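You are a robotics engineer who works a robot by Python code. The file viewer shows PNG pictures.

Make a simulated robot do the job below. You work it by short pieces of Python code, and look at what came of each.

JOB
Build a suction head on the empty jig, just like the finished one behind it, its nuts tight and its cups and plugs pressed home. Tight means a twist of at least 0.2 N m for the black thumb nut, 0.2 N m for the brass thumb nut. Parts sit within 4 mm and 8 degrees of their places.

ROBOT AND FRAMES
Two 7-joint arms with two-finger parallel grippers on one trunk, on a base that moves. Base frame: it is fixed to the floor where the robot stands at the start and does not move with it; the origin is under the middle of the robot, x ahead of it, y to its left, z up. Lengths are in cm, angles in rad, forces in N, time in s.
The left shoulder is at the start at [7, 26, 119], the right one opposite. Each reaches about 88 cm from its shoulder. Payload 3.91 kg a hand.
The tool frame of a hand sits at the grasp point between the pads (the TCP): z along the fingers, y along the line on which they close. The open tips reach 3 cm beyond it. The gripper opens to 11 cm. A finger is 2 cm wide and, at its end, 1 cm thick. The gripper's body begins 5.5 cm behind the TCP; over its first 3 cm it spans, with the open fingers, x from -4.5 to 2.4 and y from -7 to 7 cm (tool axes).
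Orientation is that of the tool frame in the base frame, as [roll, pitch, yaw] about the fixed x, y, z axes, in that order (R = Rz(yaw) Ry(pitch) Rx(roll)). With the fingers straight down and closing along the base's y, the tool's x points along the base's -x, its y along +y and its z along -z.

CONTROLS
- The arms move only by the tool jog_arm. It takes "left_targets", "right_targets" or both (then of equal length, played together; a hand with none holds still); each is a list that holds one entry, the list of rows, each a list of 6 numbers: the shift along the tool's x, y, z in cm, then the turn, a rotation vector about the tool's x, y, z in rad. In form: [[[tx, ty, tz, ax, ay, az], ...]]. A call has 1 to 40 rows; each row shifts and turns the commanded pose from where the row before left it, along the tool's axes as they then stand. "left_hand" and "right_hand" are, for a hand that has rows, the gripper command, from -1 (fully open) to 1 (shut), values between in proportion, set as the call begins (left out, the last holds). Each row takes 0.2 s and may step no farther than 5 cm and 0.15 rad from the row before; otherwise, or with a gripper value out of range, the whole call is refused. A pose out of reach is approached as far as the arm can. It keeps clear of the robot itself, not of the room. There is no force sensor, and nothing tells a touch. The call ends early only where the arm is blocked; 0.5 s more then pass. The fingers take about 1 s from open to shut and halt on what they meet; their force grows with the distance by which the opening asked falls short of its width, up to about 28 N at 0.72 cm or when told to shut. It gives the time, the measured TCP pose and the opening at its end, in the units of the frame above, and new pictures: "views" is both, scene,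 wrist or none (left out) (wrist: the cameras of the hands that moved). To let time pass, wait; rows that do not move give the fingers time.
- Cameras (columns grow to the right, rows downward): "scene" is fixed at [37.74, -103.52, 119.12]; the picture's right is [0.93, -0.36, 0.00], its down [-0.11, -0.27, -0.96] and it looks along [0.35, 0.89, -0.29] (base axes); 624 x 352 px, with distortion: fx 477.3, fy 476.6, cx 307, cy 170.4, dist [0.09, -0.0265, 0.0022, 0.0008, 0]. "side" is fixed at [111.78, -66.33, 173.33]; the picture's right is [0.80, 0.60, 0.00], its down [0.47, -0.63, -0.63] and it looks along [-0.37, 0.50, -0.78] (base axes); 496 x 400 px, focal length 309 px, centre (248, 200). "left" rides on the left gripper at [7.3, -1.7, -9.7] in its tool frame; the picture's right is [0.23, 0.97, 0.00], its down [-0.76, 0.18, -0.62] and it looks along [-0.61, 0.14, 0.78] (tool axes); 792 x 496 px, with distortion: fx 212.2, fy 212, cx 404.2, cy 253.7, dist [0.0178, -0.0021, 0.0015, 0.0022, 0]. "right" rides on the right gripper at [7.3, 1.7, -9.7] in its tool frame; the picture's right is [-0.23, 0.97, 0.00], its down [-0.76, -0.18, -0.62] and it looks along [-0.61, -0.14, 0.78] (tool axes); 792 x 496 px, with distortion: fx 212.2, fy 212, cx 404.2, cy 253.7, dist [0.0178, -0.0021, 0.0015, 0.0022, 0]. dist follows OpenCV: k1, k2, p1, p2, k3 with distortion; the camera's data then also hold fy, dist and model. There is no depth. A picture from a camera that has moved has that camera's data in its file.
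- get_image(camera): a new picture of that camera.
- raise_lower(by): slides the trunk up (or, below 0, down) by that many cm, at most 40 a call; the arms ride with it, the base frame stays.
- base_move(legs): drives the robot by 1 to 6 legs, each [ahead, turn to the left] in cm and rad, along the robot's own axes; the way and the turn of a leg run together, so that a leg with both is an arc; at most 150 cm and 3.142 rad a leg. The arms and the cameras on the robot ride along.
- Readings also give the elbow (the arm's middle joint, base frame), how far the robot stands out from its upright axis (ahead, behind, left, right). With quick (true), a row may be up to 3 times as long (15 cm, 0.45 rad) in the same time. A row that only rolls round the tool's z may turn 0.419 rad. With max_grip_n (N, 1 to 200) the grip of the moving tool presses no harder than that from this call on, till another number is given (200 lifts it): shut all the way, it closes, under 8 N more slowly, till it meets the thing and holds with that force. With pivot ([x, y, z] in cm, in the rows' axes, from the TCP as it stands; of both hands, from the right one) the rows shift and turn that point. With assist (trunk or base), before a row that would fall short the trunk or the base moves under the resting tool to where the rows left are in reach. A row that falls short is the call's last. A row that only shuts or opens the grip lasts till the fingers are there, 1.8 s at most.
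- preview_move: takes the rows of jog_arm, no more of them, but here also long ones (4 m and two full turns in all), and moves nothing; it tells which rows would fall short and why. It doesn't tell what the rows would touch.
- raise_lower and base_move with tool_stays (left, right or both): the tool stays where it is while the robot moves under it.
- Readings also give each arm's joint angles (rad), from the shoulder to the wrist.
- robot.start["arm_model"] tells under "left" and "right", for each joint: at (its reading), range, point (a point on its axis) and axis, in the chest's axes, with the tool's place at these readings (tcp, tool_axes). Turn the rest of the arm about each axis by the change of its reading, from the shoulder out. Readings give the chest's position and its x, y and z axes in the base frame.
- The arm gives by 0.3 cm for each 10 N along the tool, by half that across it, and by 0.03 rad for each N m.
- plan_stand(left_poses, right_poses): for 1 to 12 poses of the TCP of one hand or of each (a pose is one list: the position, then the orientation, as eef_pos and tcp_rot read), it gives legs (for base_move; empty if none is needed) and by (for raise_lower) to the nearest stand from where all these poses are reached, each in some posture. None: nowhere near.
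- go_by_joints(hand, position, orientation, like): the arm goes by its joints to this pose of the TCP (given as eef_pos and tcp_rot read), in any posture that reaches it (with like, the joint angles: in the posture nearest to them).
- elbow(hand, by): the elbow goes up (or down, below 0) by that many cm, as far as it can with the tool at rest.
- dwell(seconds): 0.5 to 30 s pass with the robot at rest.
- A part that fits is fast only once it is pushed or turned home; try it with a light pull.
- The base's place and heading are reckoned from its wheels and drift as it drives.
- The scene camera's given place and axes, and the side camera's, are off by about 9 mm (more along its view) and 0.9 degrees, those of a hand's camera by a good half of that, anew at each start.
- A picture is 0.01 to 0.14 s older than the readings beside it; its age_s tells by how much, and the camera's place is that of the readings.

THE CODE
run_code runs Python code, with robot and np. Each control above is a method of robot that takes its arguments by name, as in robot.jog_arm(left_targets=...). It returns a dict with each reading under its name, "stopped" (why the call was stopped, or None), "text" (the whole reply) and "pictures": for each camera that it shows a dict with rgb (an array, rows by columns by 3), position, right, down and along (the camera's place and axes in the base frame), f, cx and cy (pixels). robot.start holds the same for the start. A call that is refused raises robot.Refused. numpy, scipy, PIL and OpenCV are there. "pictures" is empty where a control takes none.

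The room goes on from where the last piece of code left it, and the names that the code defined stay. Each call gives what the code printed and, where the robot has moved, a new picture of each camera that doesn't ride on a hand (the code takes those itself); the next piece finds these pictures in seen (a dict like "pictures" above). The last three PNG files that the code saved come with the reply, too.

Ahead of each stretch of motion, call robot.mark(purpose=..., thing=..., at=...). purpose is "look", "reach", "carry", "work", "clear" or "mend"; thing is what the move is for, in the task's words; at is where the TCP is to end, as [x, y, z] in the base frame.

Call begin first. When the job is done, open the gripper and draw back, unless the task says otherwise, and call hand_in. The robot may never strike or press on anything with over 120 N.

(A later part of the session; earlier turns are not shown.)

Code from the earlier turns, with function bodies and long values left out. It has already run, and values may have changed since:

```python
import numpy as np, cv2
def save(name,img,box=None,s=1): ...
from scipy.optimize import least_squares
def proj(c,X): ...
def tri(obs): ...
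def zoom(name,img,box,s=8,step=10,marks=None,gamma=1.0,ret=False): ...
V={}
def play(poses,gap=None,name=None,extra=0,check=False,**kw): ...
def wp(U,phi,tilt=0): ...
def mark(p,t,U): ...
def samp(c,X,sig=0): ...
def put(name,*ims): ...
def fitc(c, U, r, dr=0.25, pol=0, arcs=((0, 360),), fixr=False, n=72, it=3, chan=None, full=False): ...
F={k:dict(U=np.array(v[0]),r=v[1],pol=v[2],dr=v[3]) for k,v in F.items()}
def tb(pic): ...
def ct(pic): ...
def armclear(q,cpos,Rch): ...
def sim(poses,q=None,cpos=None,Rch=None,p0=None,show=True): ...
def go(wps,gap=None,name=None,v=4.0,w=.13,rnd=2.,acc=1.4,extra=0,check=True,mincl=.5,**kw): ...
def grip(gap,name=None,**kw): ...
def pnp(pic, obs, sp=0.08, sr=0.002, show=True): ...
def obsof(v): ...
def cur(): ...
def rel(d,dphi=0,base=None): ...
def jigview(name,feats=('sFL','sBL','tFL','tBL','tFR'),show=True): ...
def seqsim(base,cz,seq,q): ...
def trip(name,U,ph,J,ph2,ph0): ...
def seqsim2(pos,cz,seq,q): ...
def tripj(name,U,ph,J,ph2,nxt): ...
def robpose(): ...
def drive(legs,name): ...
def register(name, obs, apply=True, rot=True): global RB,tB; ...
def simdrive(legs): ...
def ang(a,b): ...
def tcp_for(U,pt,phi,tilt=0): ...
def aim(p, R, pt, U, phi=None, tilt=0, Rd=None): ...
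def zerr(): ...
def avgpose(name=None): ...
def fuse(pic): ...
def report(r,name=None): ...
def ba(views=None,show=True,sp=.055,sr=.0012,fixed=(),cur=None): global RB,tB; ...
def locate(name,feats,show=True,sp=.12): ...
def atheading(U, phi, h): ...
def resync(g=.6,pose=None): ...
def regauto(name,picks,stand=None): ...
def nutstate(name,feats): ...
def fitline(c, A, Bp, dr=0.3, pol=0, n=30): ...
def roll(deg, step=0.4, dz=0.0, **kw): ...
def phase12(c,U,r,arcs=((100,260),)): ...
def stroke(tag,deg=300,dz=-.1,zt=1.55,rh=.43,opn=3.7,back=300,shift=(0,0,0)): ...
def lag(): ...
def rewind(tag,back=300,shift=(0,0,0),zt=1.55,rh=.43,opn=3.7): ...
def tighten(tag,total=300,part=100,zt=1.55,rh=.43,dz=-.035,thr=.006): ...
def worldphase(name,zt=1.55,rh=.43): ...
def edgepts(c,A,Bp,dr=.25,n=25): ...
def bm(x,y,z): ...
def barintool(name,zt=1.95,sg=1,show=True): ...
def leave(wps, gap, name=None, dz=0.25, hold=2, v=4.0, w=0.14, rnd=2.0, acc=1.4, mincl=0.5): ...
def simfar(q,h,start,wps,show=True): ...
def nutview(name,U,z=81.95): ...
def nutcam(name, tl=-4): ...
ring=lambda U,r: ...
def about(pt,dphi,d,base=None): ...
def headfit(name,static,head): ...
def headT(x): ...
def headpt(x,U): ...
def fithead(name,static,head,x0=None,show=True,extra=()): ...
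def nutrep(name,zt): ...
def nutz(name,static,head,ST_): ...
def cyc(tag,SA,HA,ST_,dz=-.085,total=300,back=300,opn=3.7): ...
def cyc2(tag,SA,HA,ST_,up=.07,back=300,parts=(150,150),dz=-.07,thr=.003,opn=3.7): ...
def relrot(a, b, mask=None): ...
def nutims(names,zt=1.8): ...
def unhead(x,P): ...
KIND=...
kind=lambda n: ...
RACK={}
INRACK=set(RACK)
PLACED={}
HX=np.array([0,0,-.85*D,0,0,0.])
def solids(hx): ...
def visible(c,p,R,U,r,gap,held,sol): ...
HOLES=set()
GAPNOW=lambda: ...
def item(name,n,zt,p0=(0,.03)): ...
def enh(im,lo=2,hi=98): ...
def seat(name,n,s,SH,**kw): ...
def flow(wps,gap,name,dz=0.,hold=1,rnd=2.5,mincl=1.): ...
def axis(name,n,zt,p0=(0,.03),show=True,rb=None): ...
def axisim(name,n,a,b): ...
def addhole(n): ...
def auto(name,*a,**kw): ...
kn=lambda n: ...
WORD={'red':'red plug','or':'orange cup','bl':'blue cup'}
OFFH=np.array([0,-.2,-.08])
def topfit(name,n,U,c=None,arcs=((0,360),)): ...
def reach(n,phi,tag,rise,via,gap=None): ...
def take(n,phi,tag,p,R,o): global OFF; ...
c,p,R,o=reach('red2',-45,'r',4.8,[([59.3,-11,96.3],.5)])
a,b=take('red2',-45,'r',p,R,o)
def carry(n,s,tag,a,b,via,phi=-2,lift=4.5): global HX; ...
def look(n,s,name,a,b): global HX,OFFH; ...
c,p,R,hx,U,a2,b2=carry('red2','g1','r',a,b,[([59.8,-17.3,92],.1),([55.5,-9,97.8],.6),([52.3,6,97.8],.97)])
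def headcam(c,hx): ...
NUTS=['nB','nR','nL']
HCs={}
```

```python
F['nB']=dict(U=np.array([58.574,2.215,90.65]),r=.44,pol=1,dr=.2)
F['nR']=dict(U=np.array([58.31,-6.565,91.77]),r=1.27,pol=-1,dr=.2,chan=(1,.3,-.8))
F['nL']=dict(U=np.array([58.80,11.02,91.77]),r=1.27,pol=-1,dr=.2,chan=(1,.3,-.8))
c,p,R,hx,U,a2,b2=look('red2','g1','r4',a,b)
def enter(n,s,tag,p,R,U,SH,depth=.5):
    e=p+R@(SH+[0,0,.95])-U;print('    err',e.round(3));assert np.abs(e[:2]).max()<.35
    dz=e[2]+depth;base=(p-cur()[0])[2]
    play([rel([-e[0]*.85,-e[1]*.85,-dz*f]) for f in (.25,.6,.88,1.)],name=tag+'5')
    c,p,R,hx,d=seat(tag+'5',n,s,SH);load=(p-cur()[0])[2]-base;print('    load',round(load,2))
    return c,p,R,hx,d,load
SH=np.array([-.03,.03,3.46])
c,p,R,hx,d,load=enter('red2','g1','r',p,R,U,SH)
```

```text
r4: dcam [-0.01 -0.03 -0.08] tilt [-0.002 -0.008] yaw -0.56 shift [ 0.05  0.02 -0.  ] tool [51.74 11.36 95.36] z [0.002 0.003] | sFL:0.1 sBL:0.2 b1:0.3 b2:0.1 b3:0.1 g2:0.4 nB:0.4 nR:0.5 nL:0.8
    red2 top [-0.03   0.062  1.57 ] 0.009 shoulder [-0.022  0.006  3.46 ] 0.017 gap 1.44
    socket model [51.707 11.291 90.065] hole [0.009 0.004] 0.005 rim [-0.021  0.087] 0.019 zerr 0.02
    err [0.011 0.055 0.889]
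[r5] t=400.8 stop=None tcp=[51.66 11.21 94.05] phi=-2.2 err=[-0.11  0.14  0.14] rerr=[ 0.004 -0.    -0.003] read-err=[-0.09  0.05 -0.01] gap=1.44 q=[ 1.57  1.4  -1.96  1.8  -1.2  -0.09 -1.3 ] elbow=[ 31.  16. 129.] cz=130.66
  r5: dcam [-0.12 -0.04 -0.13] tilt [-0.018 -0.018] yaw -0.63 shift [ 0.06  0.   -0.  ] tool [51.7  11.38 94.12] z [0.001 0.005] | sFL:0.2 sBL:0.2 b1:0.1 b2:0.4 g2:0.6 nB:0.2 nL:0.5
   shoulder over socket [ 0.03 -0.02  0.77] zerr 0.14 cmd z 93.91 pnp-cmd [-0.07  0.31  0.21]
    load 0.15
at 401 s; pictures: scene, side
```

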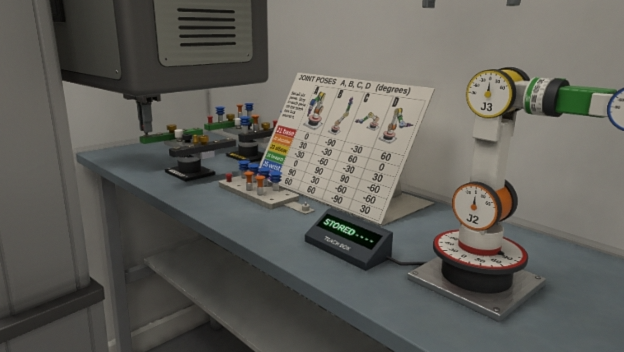

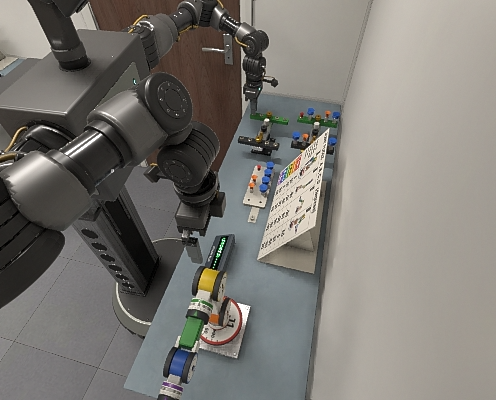

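```python
a5,b5=axis('r5','red2',a[2],p0=a[:2])
put('b.png',enh(axisim('r4','red2',a,b)),enh(axisim('r5','red2',a,b)),enh(zoom('',V['r4'],(385,190,425,255),s=11,gamma=.7,ret=True)),enh(zoom('',V['r5'],(385,190,425,255),s=11,gamma=.7,ret=True)))
zoom('a.png',robot.get_image(camera='scene')['pictures']['scene'],(125,105,225,185),s=10)
ph=-2;U5=headpt(hx,F['g1']['U']);print(U5,fitc(c,U5,.85,.15,0,arcs=((ph-70,ph+70),),fixr=True))
```

```text
red2 top [-0.029  0.03   1.57 ] 0.009 shoulder [-0.051 -0.     3.46 ] 0.013 gap 1.44
[51.66  11.372 89.898] (array([51.61 , 11.444, 89.898]), 0.85, 0.023)
at 401 s; pictures: b.png, a.png
```

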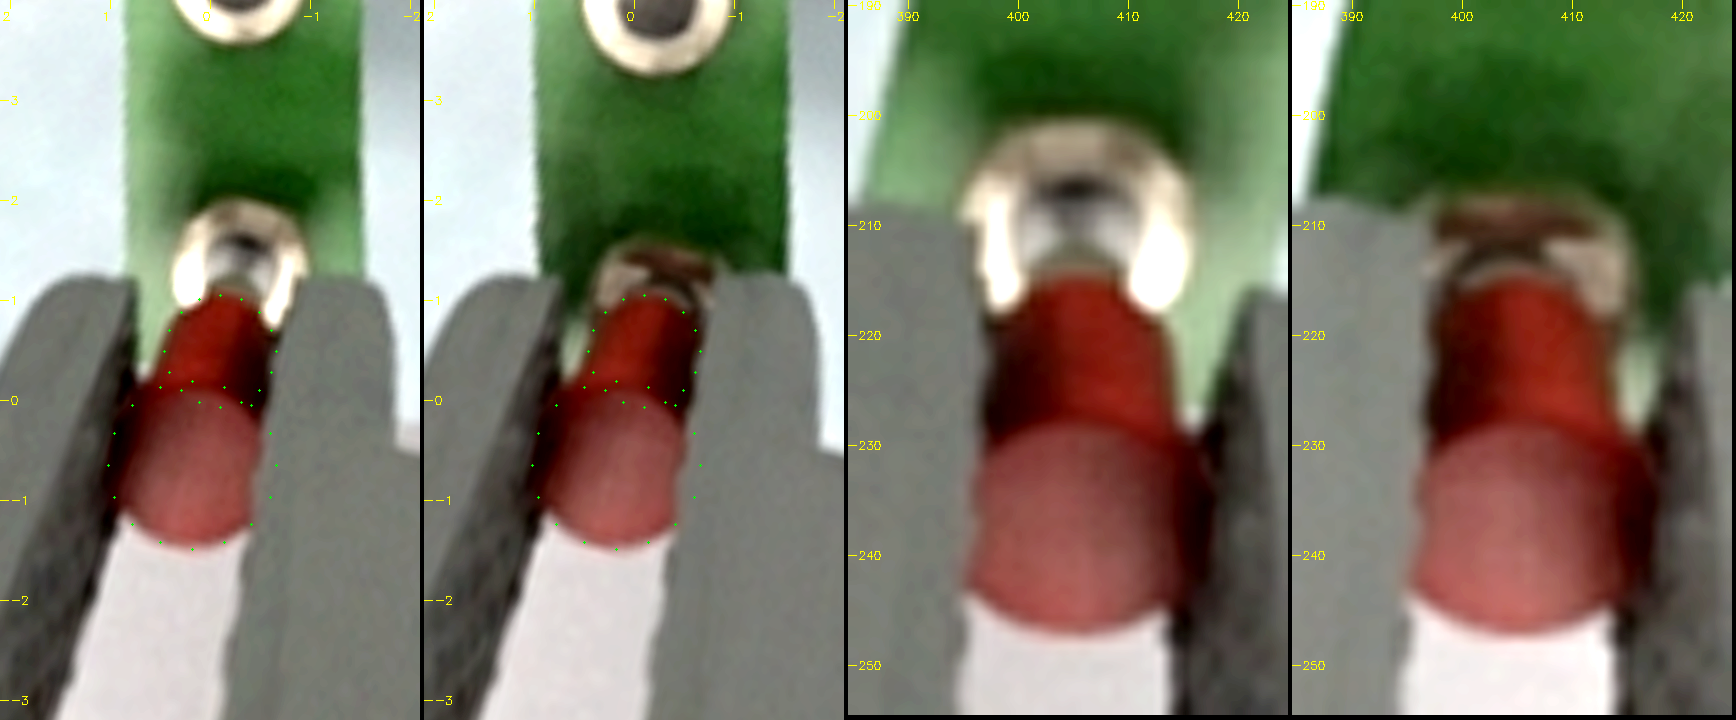

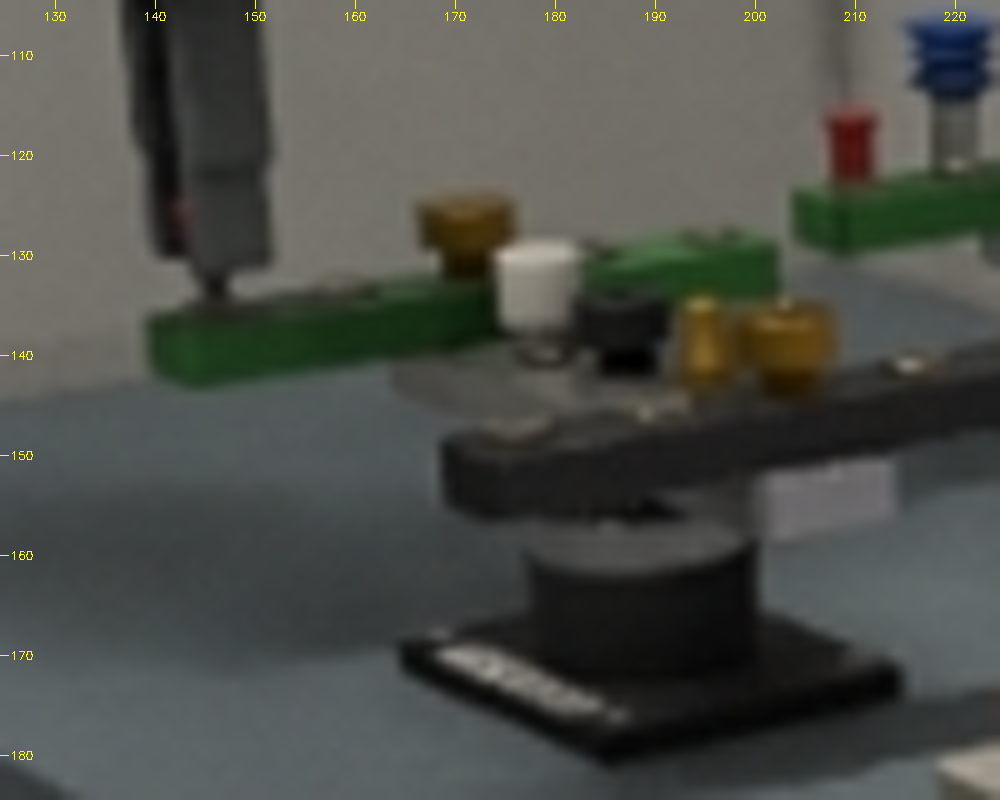

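```python
mark('work','red plug',[51.75,11.3,93.55])
play([rel([.01,-.01,-.18]),rel([.02,-.025,-.35])],name='r6')
c,p,R,hx,d=seat('r6','red2','g1',SH,x0=hx)
a5,b5=axis('r6','red2',a[2],p0=a[:2])
put('b.png',enh(zoom('',V['r5'],(385,190,425,255),s=11,gamma=.7,ret=True)),enh(zoom('',V['r6'],(385,190,425,255),s=11,gamma=.7,ret=True)))
```

```text
[r6] t=401.4 stop=None tcp=[51.54 11.31 93.84] phi=-2.0 err=[-0.25  0.27  0.28] rerr=[ 0.007  0.003 -0.001] read-err=[-0.03 -0.   -0.  ] gap=1.44 q=[ 1.57  1.39 -1.96  1.8  -1.19 -0.09 -1.3 ] elbow=[ 30.  16. 130.] cz=130.66
  r6: dcam [-0.04 -0.1  -0.08] tilt [-0.024 -0.027] yaw -0.58 shift [ 0.05 -0.01 -0.  ] tool [51.65 11.38 93.83] z [-0.002  0.007] | sFL:0.2 b1:0.1 b2:0.2 g2:0.7 nB:0.2 nL:0.5
   shoulder over socket [ 0.03 -0.03  0.56] zerr 0.28 cmd z 93.56 pnp-cmd [-0.14  0.34  0.27]
    red2 top [-0.022  0.034  1.57 ] 0.011 shoulder [-0.034 -0.018  3.46 ] 0.011 gap 1.44
at 401 s; pictures: scene, side, b.png
```

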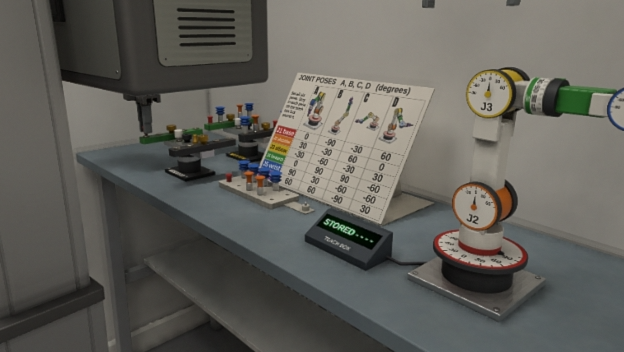

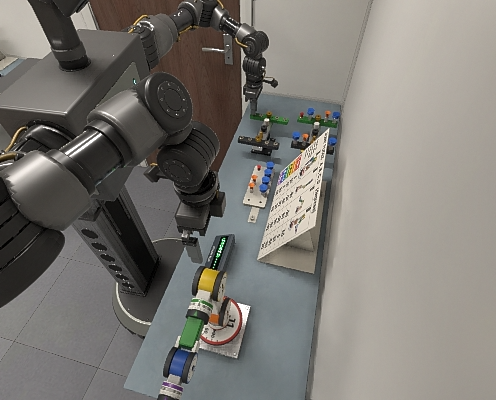

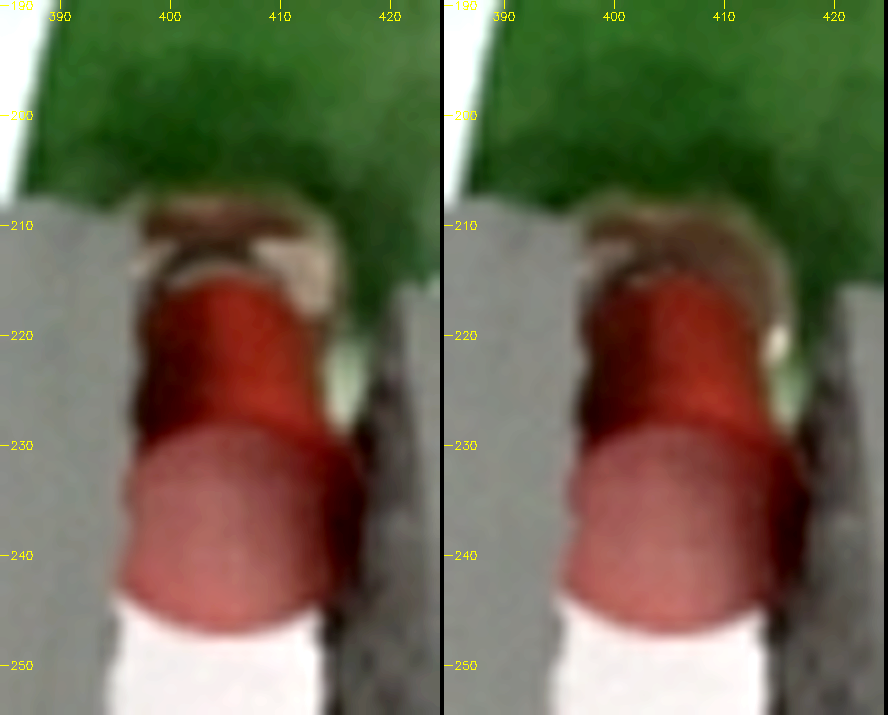

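```python
play([rel([.01,-.01,-.2]),rel([.02,-.02,-.45]),rel([.02,-.03,-.62])],name='r7')
c,p,R,hx,d=seat('r7','red2','g1',SH,x0=hx)
a5,b5=axis('r7','red2',a[2],p0=a[:2])
put('b.png',*[enh(zoom('',V[n],(385,190,425,255),s=11,gamma=.7,ret=True)) for n in ['r5','r6','r7']])
zoom('a.png',robot.get_image(camera='scene')['pictures']['scene'],(125,105,225,185),s=10)
```

```text
[r7] t=402.3 stop=None tcp=[51.43 11.43 93.15] phi=-2.1 err=[-0.38  0.41  0.21] rerr=[ 0.012  0.004 -0.001] read-err=[ 0.01 -0.03 -0.03] gap=1.44 q=[ 1.55  1.38 -1.96  1.79 -1.17 -0.1  -1.3 ] elbow=[ 31.  16. 129.] cz=130.62
  r7: dcam [-0.01 -0.06 -0.1 ] tilt [-0.07  -0.066] yaw 0.07 shift [ 0.06 -0.01 -0.  ] tool [51.54 11.45 93.18] z [-0.002  0.012] | sFL:0.2 b1:0.0 b2:0.2 g2:1.0 nB:0.3 nL:0.6
   shoulder over socket [ 0.25 -0.13  0.42] zerr 0.19 cmd z 92.94 pnp-cmd [-0.27  0.44  0.24]
    red2 top [-0.049  0.064  1.57 ] 0.017 shoulder [-0.138 -0.01   3.46 ] 0.022 gap 1.44
at 402 s; pictures: scene, side, b.png, a.png
```

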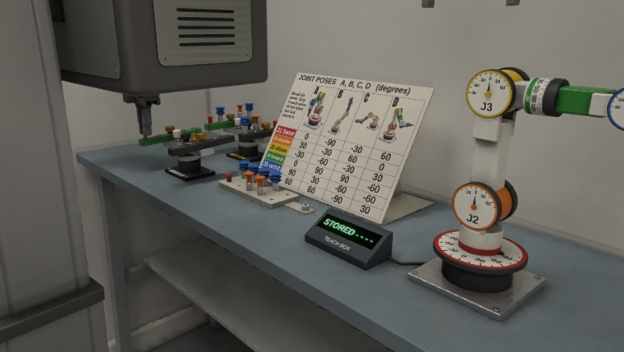

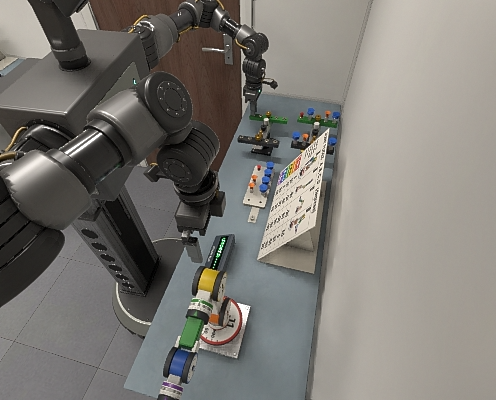

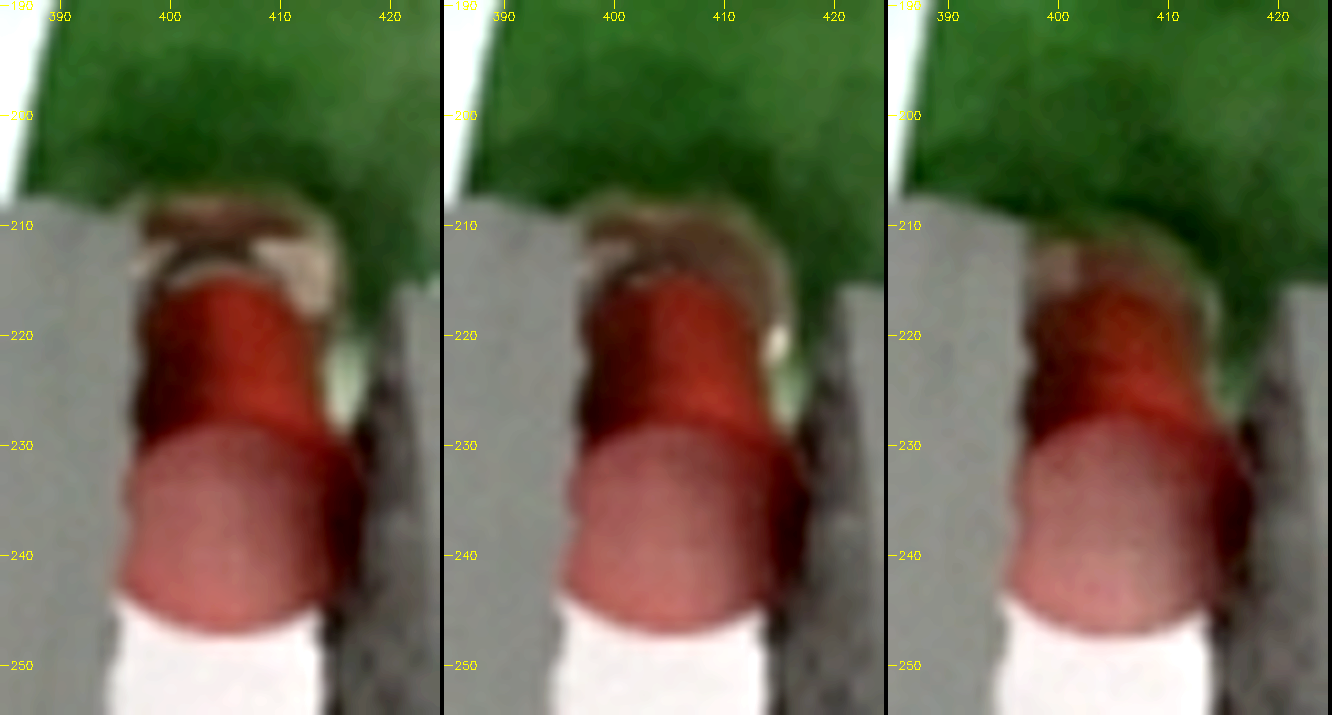

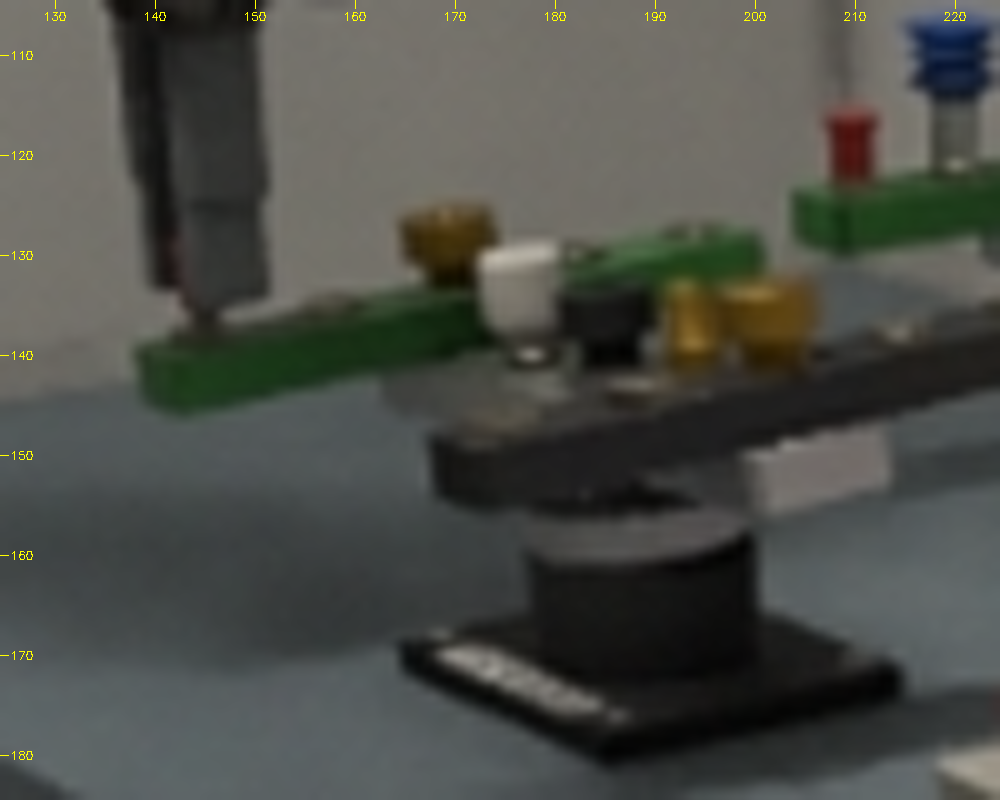

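```python
mark('mend','red plug',[51.75,11.3,94.0])
play([rel([-.02,.02,.35]),rel([-.03,.04,.75]),rel([-.03,.05,.98])],name='r8')
c,p,R,hx,d=seat('r8','red2','g1',SH,x0=HX)
a5,b5=axis('r8','red2',a[2],p0=a[:2])
put('b.png',*[enh(zoom('',V[n],(385,190,425,255),s=11,gamma=.7,ret=True)) for n in ['r5','r6','r7','r8']])
zoom('a.png',robot.get_image(camera='scene')['pictures']['scene'],(125,105,225,185),s=10)
```

```text
[r8] t=403.4 stop=None tcp=[51.75 11.14 93.98] phi=-2.4 err=[-0.03  0.08  0.06] rerr=[-0.002 -0.004 -0.006] read-err=[-0.09  0.03 -0.07] gap=1.44 q=[ 1.56  1.4  -1.95  1.8  -1.19 -0.09 -1.3 ] elbow=[ 31.  16. 130.] cz=130.67
  r8: dcam [-0.04 -0.06 -0.13] tilt [-0.003 -0.006] yaw 0.02 shift [ 0.04  0.03 -0.  ] tool [51.83 11.22 94.01] z [ 0.005 -0.002] | sFL:0.1 sBL:0.3 b1:0.2 b2:0.2 g2:0.7 nB:0.5 nR:0.5 nL:0.7
   shoulder over socket [ 0.2  -0.05  0.48] zerr 0.02 cmd z 93.92 pnp-cmd [0.05 0.16 0.08]
    red2 top [-0.054  0.053  1.57 ] 0.01 shoulder [-0.172  0.051  3.46 ] 0.016 gap 1.44
at 403 s; pictures: scene, side, b.png, a.png
```

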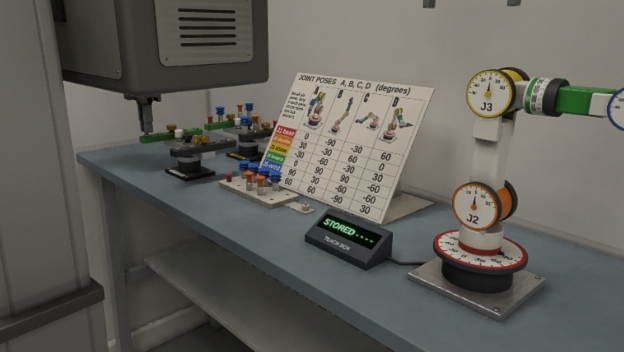

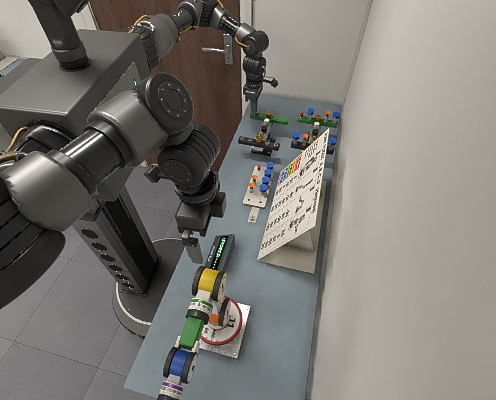

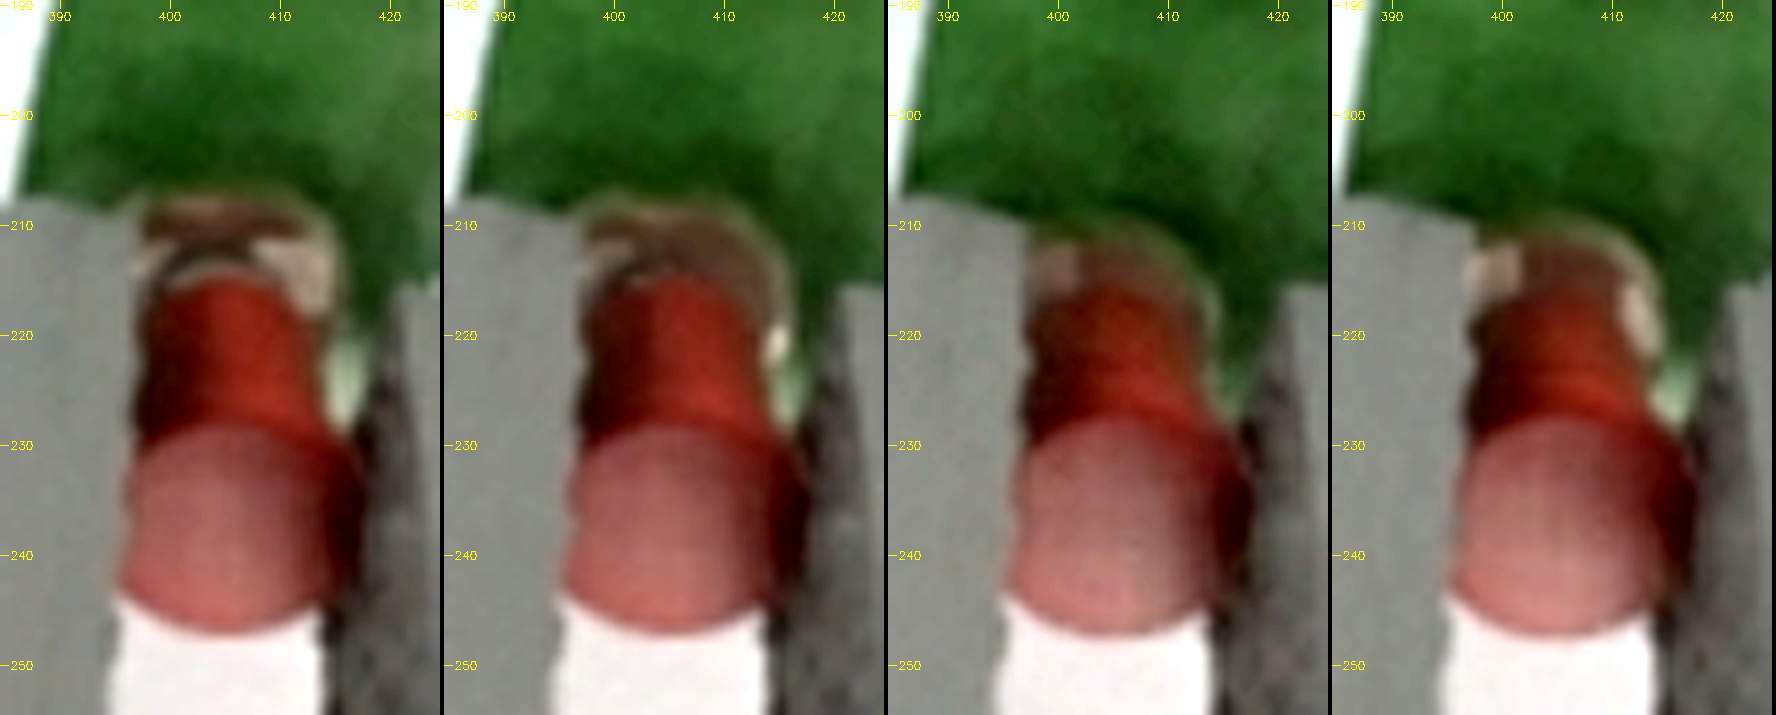

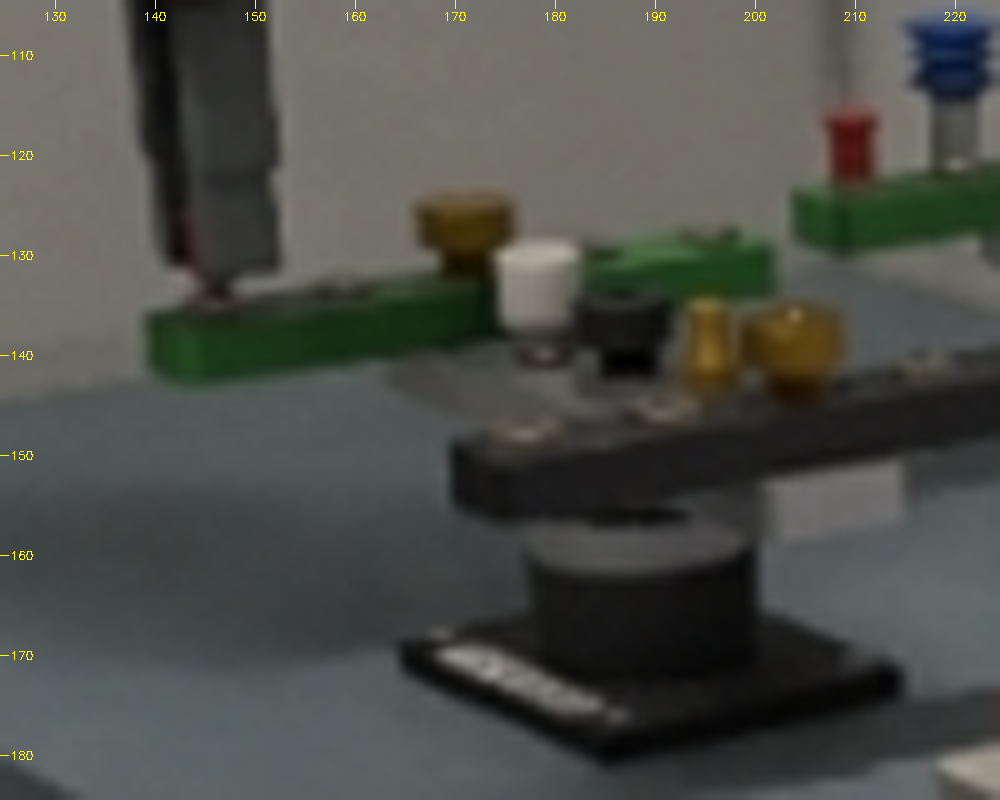

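```python
grip(2.3,'r9')
c,p,R,hx=auto('r9',held=('red2',a),stilt=.01)
k=ct(V['r9']);t=fitc(k,[0,.03,1.7],.775,.35,-1,chan=KIND['red']['chan']);print(t)
uv=proj(k,t[0]);G=F['g1']['U']
so=least_squares(lambda z:proj(c,headpt(hx,[G[0],G[1],z[0]]))-uv,[92.3]);print('top z',so.x,so.fun,headpt(hx,G))
put('b.png',*[enh(zoom('',V[n],(385,190,425,255),s=11,gamma=.7,ret=True)) for n in ['r8','r9']])
zoom('a.png',robot.get_image(camera='scene')['pictures']['scene'],(125,105,225,185),s=10)
```

```text
[r9] t=404.4 stop=None tcp=[51.64 11.16 93.97] phi=-2.2 err=[-0.15  0.1   0.05] rerr=[ 0.002  0.001 -0.003] read-err=[-0.08  0.08 -0.05] gap=2.36 q=[ 1.56  1.4  -1.95  1.8  -1.19 -0.09 -1.3 ] elbow=[ 31.  16. 130.] cz=130.68
  r9: dcam [-0.06 -0.08 -0.12] tilt [-0.002 -0.009] yaw 0.09 shift [ 0.07  0.02 -0.  ] tool [51.72 11.28 93.99] z [0.    0.002] | sFL:0.2 sBL:0.3 b1:0.1 b2:0.3 g2:0.6 nB:0.2 nL:0.5
(array([-0.045,  0.171,  1.7  ]), np.float64(0.804), 0.015)
top z [92.251] [-1.611 -0.013] [51.611 11.202 90.063]
at 404 s; pictures: scene, side, b.png, a.png
```

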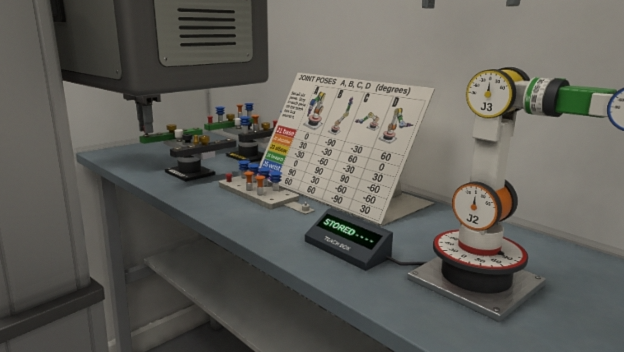

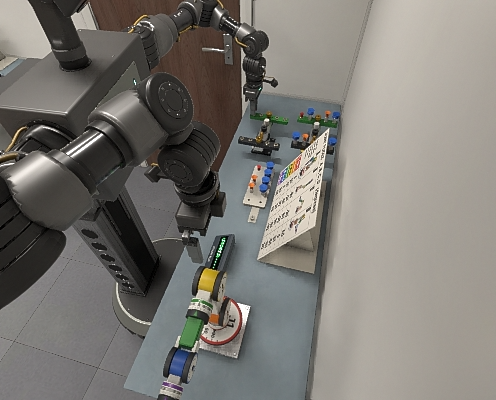

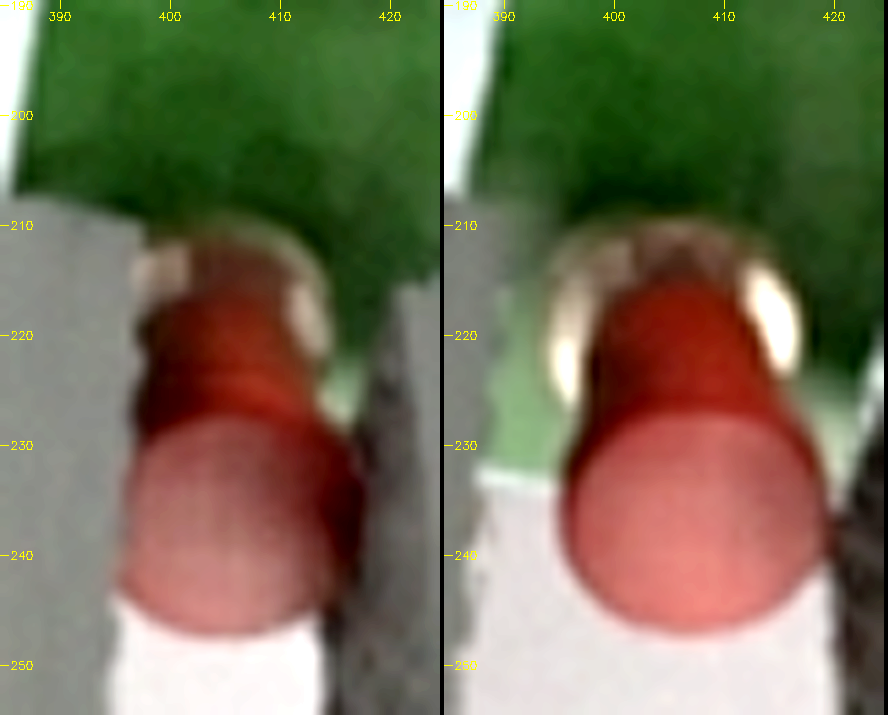

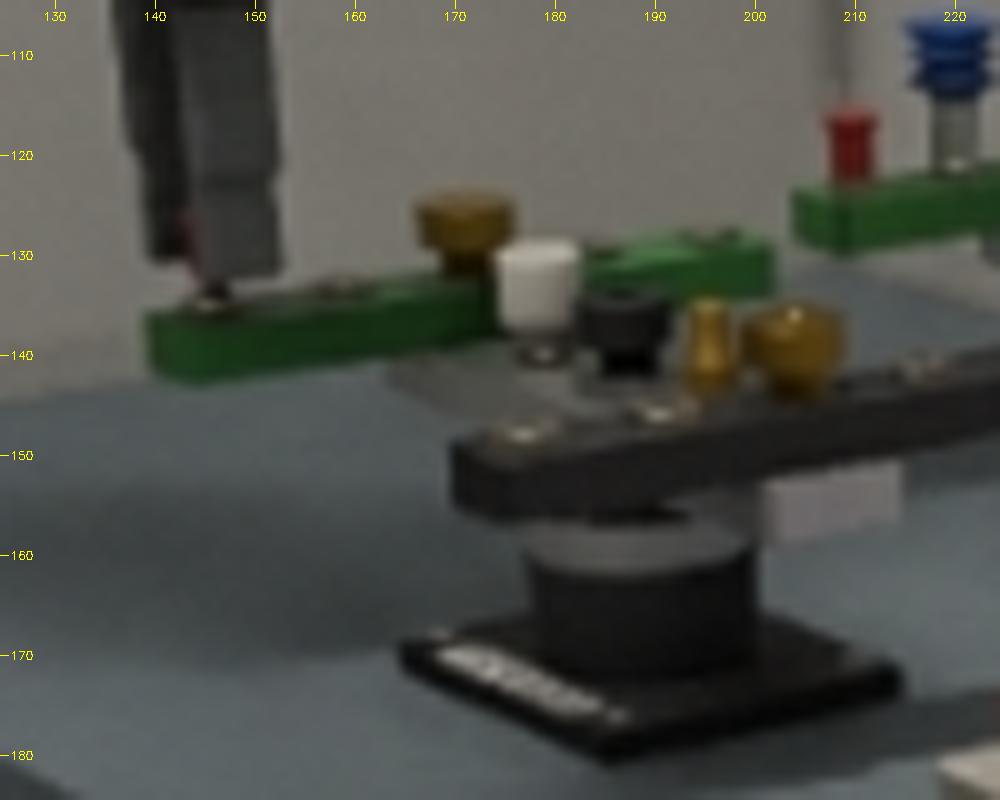

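```python
PLACED['g1']=('red2',92.45);HX=np.array([0,0,hx[2],0,0,0])
mark('clear','red plug',cur()[0]+[0,0,3.5])
c,p,R,o=reach('bl2',-90,'ba',3.3,[([60,-9,97],.7)])
save('a.png',V['ba1'],s=2)
```

```text
sim ok clear toy,card,back,side [45.9  5.4 20.2 23.3] q [ 1.45  0.6  -1.95  1.77 -1.15 -0.18 -2.08] elbow [ 55.   0. 126.] limit margin [1.33 1.   0.62 0.48 0.17 1.83 0.93] dq 0.09
[ba1] t=408.5 stop=None tcp=[ 64.87 -18.24  89.29] phi=-90.3 err=[-0.22 -0.02  0.02] rerr=[ 0.007  0.001 -0.006] read-err=[ 0.06 -0.04  0.02] gap=4.15 q=[ 1.51  0.59 -2.02  1.8  -1.11 -0.16 -2.04] elbow=[ 55.  -0. 127.] cz=130.08
  ba1: dcam [-0.09  0.04  0.05] tilt [0. 0.] yaw 0.09 shift [0. 0. 0.] tool [ 64.99 -18.18  89.27] z [-0.     0.006] | bl1:1.2 bl2:1.4 bl3:0.8 bl4:1.3 or1:0.1 or2:0.3 h_red2:0.4
    bl2 [ 64.975 -18.109  85.45 ] (np.float64(1.45), 0.014) model [ 64.92 -18.05  85.45]
at 409 s; pictures: scene, side, a.png
```

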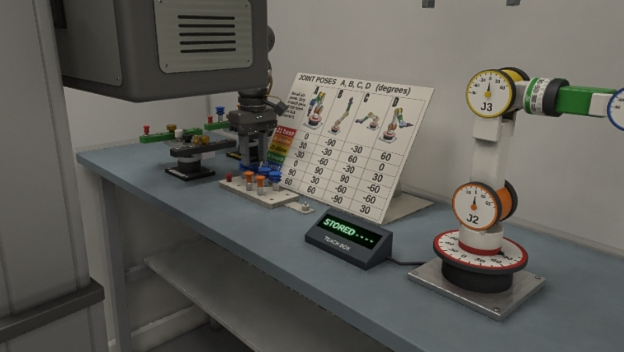

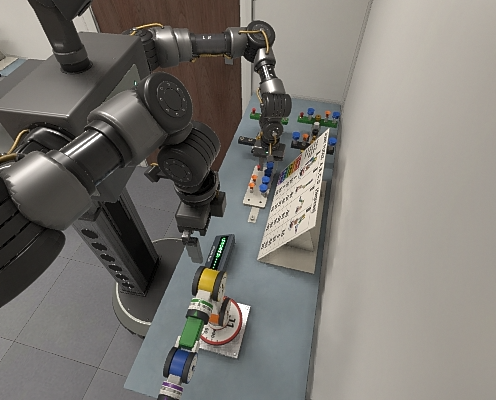

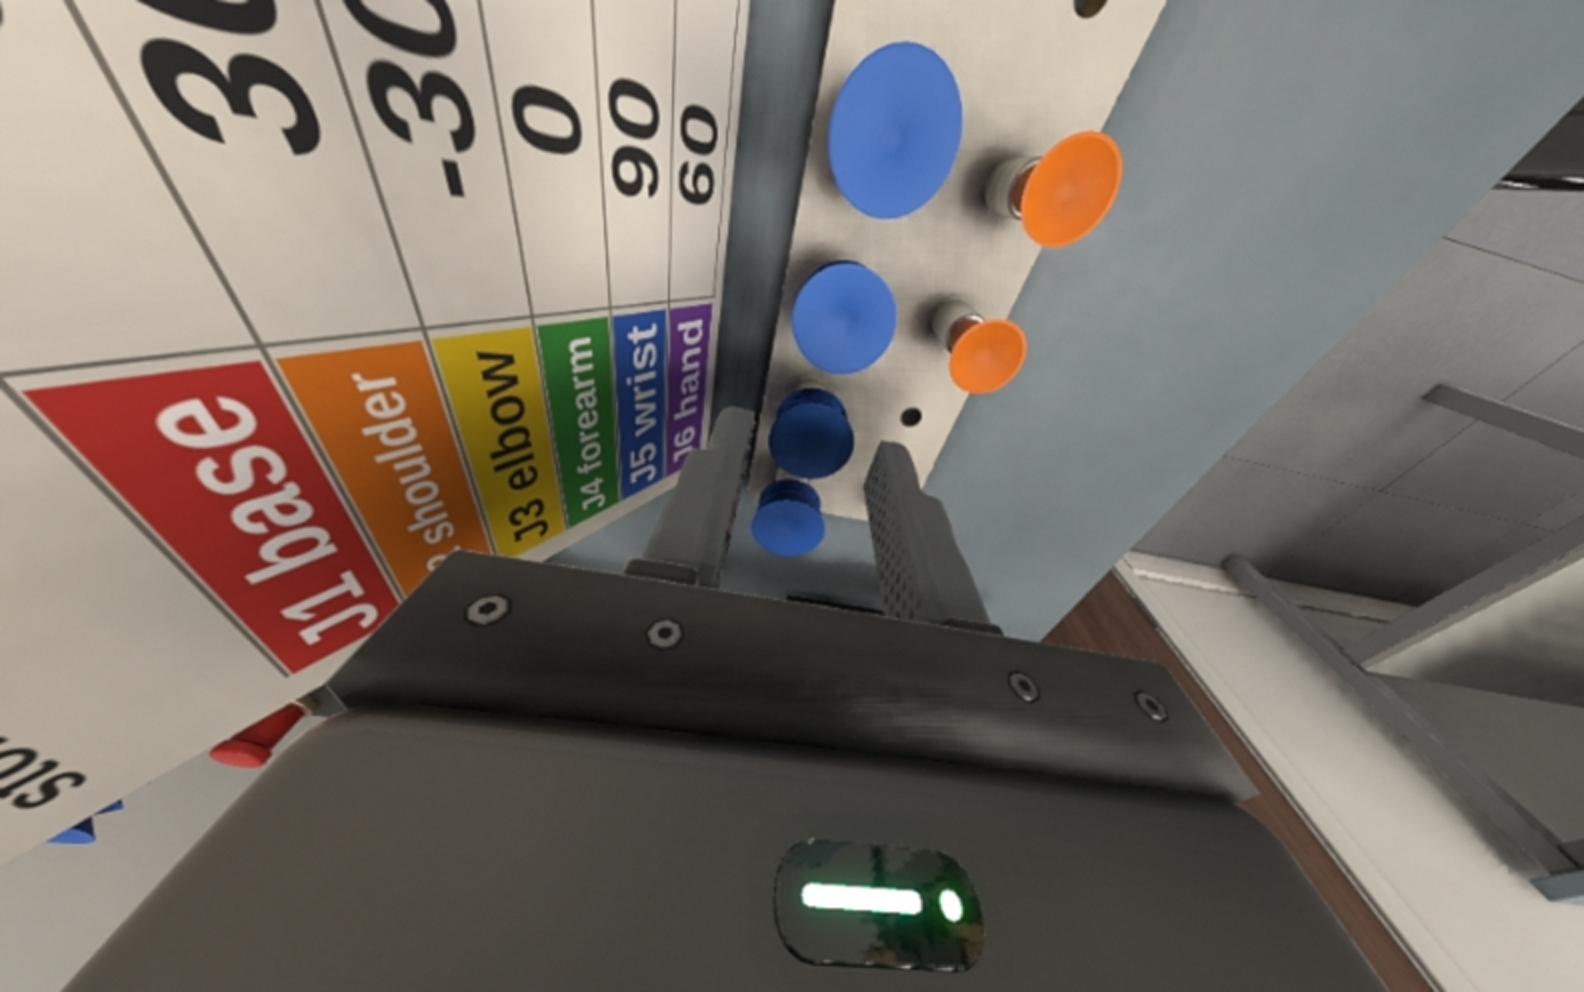

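```python
import inspect
from PIL import Image
Image.fromarray(V['ba1']['rgb']).resize((1584,992),Image.LANCZOS).save('a.png')
```

```text
at 409 s; pictures: a.png
```

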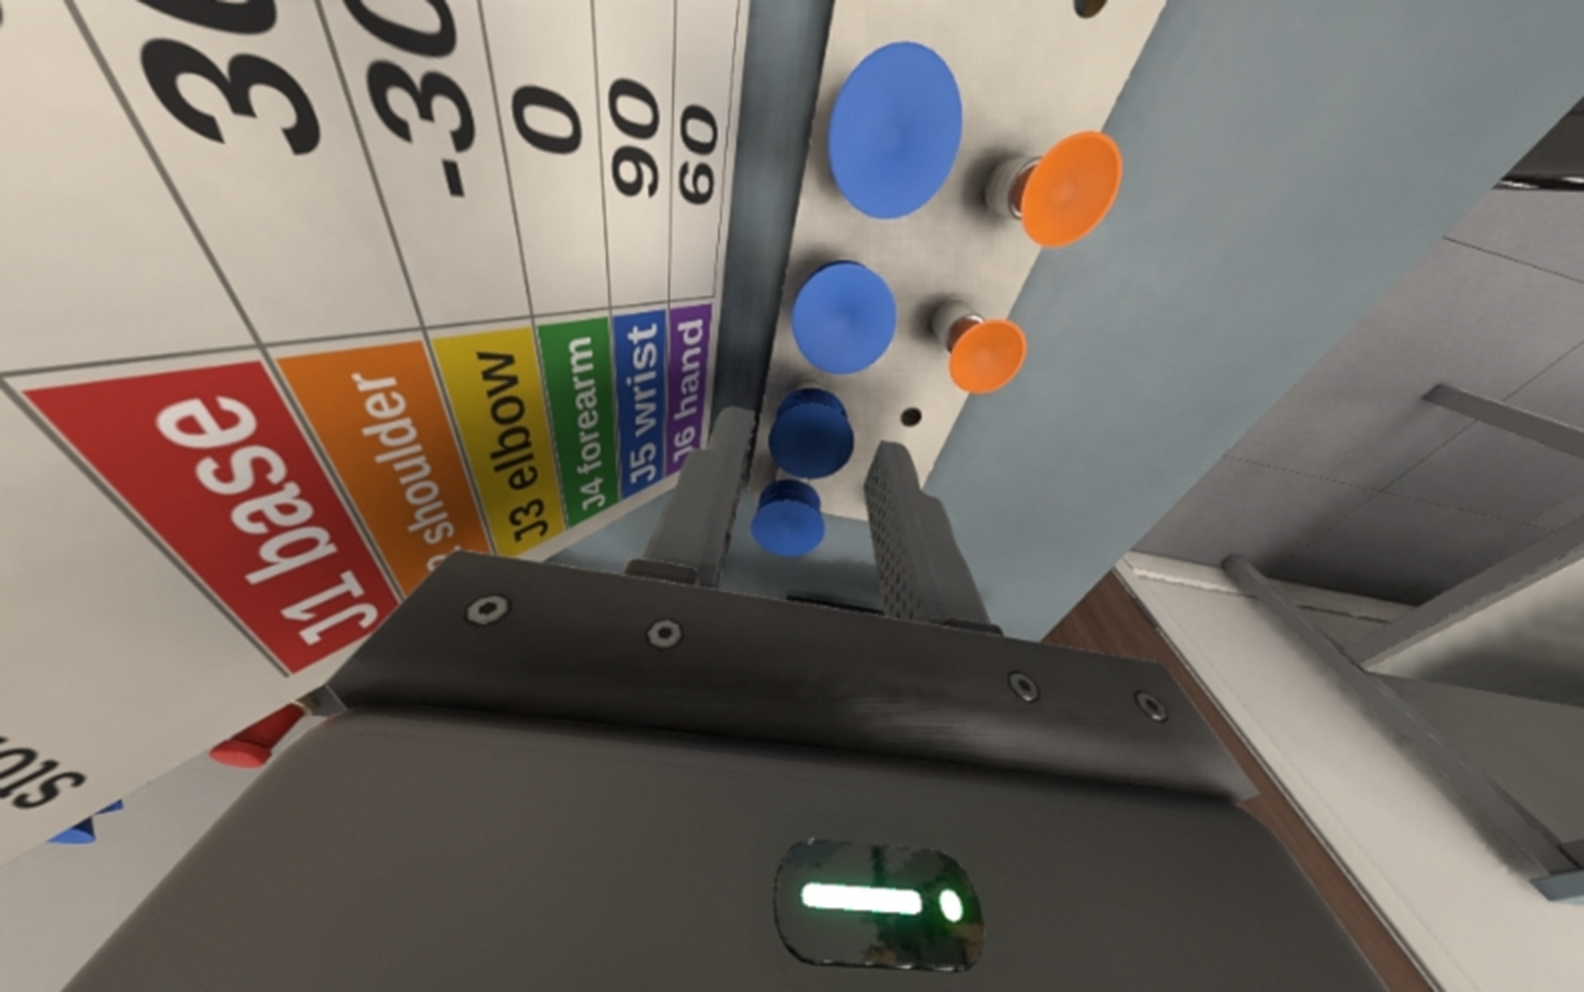

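```python
o=(RACK['bl2']+np.array([.02,-.01,0]),)
a,b=take('bl2',-90,'ba',p,R,o)
print(a,b)
Image.fromarray(V['ba3']['rgb'][120:330,300:540]).resize((1200,1050),Image.LANCZOS).save('a.png')
im=axisim('ba3','bl2',a,b); print(type(im))
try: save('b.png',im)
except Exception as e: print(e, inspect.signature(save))
```

```text
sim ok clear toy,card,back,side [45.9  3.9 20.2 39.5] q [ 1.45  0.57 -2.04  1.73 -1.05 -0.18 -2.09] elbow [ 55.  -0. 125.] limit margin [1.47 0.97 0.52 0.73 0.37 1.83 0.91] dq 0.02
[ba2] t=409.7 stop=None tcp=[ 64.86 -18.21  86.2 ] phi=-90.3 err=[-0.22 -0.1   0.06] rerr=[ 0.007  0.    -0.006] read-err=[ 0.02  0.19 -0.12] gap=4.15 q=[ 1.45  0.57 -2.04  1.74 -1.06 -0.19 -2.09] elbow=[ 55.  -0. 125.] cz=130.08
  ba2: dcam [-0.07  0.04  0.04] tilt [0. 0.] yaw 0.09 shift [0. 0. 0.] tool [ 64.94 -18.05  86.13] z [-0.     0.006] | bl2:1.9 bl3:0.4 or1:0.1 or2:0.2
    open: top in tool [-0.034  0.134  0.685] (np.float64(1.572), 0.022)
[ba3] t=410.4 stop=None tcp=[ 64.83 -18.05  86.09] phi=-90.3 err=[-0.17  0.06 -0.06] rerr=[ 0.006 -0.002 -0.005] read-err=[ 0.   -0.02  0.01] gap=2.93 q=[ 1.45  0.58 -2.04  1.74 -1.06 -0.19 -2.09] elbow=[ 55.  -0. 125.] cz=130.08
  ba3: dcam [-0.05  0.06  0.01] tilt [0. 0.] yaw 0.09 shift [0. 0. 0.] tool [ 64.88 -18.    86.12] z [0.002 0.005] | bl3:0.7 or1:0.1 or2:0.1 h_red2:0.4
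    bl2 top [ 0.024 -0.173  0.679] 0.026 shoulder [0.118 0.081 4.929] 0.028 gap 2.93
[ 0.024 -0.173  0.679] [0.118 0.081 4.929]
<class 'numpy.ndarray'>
at 410 s; pictures: scene, side, a.png, b.png
```

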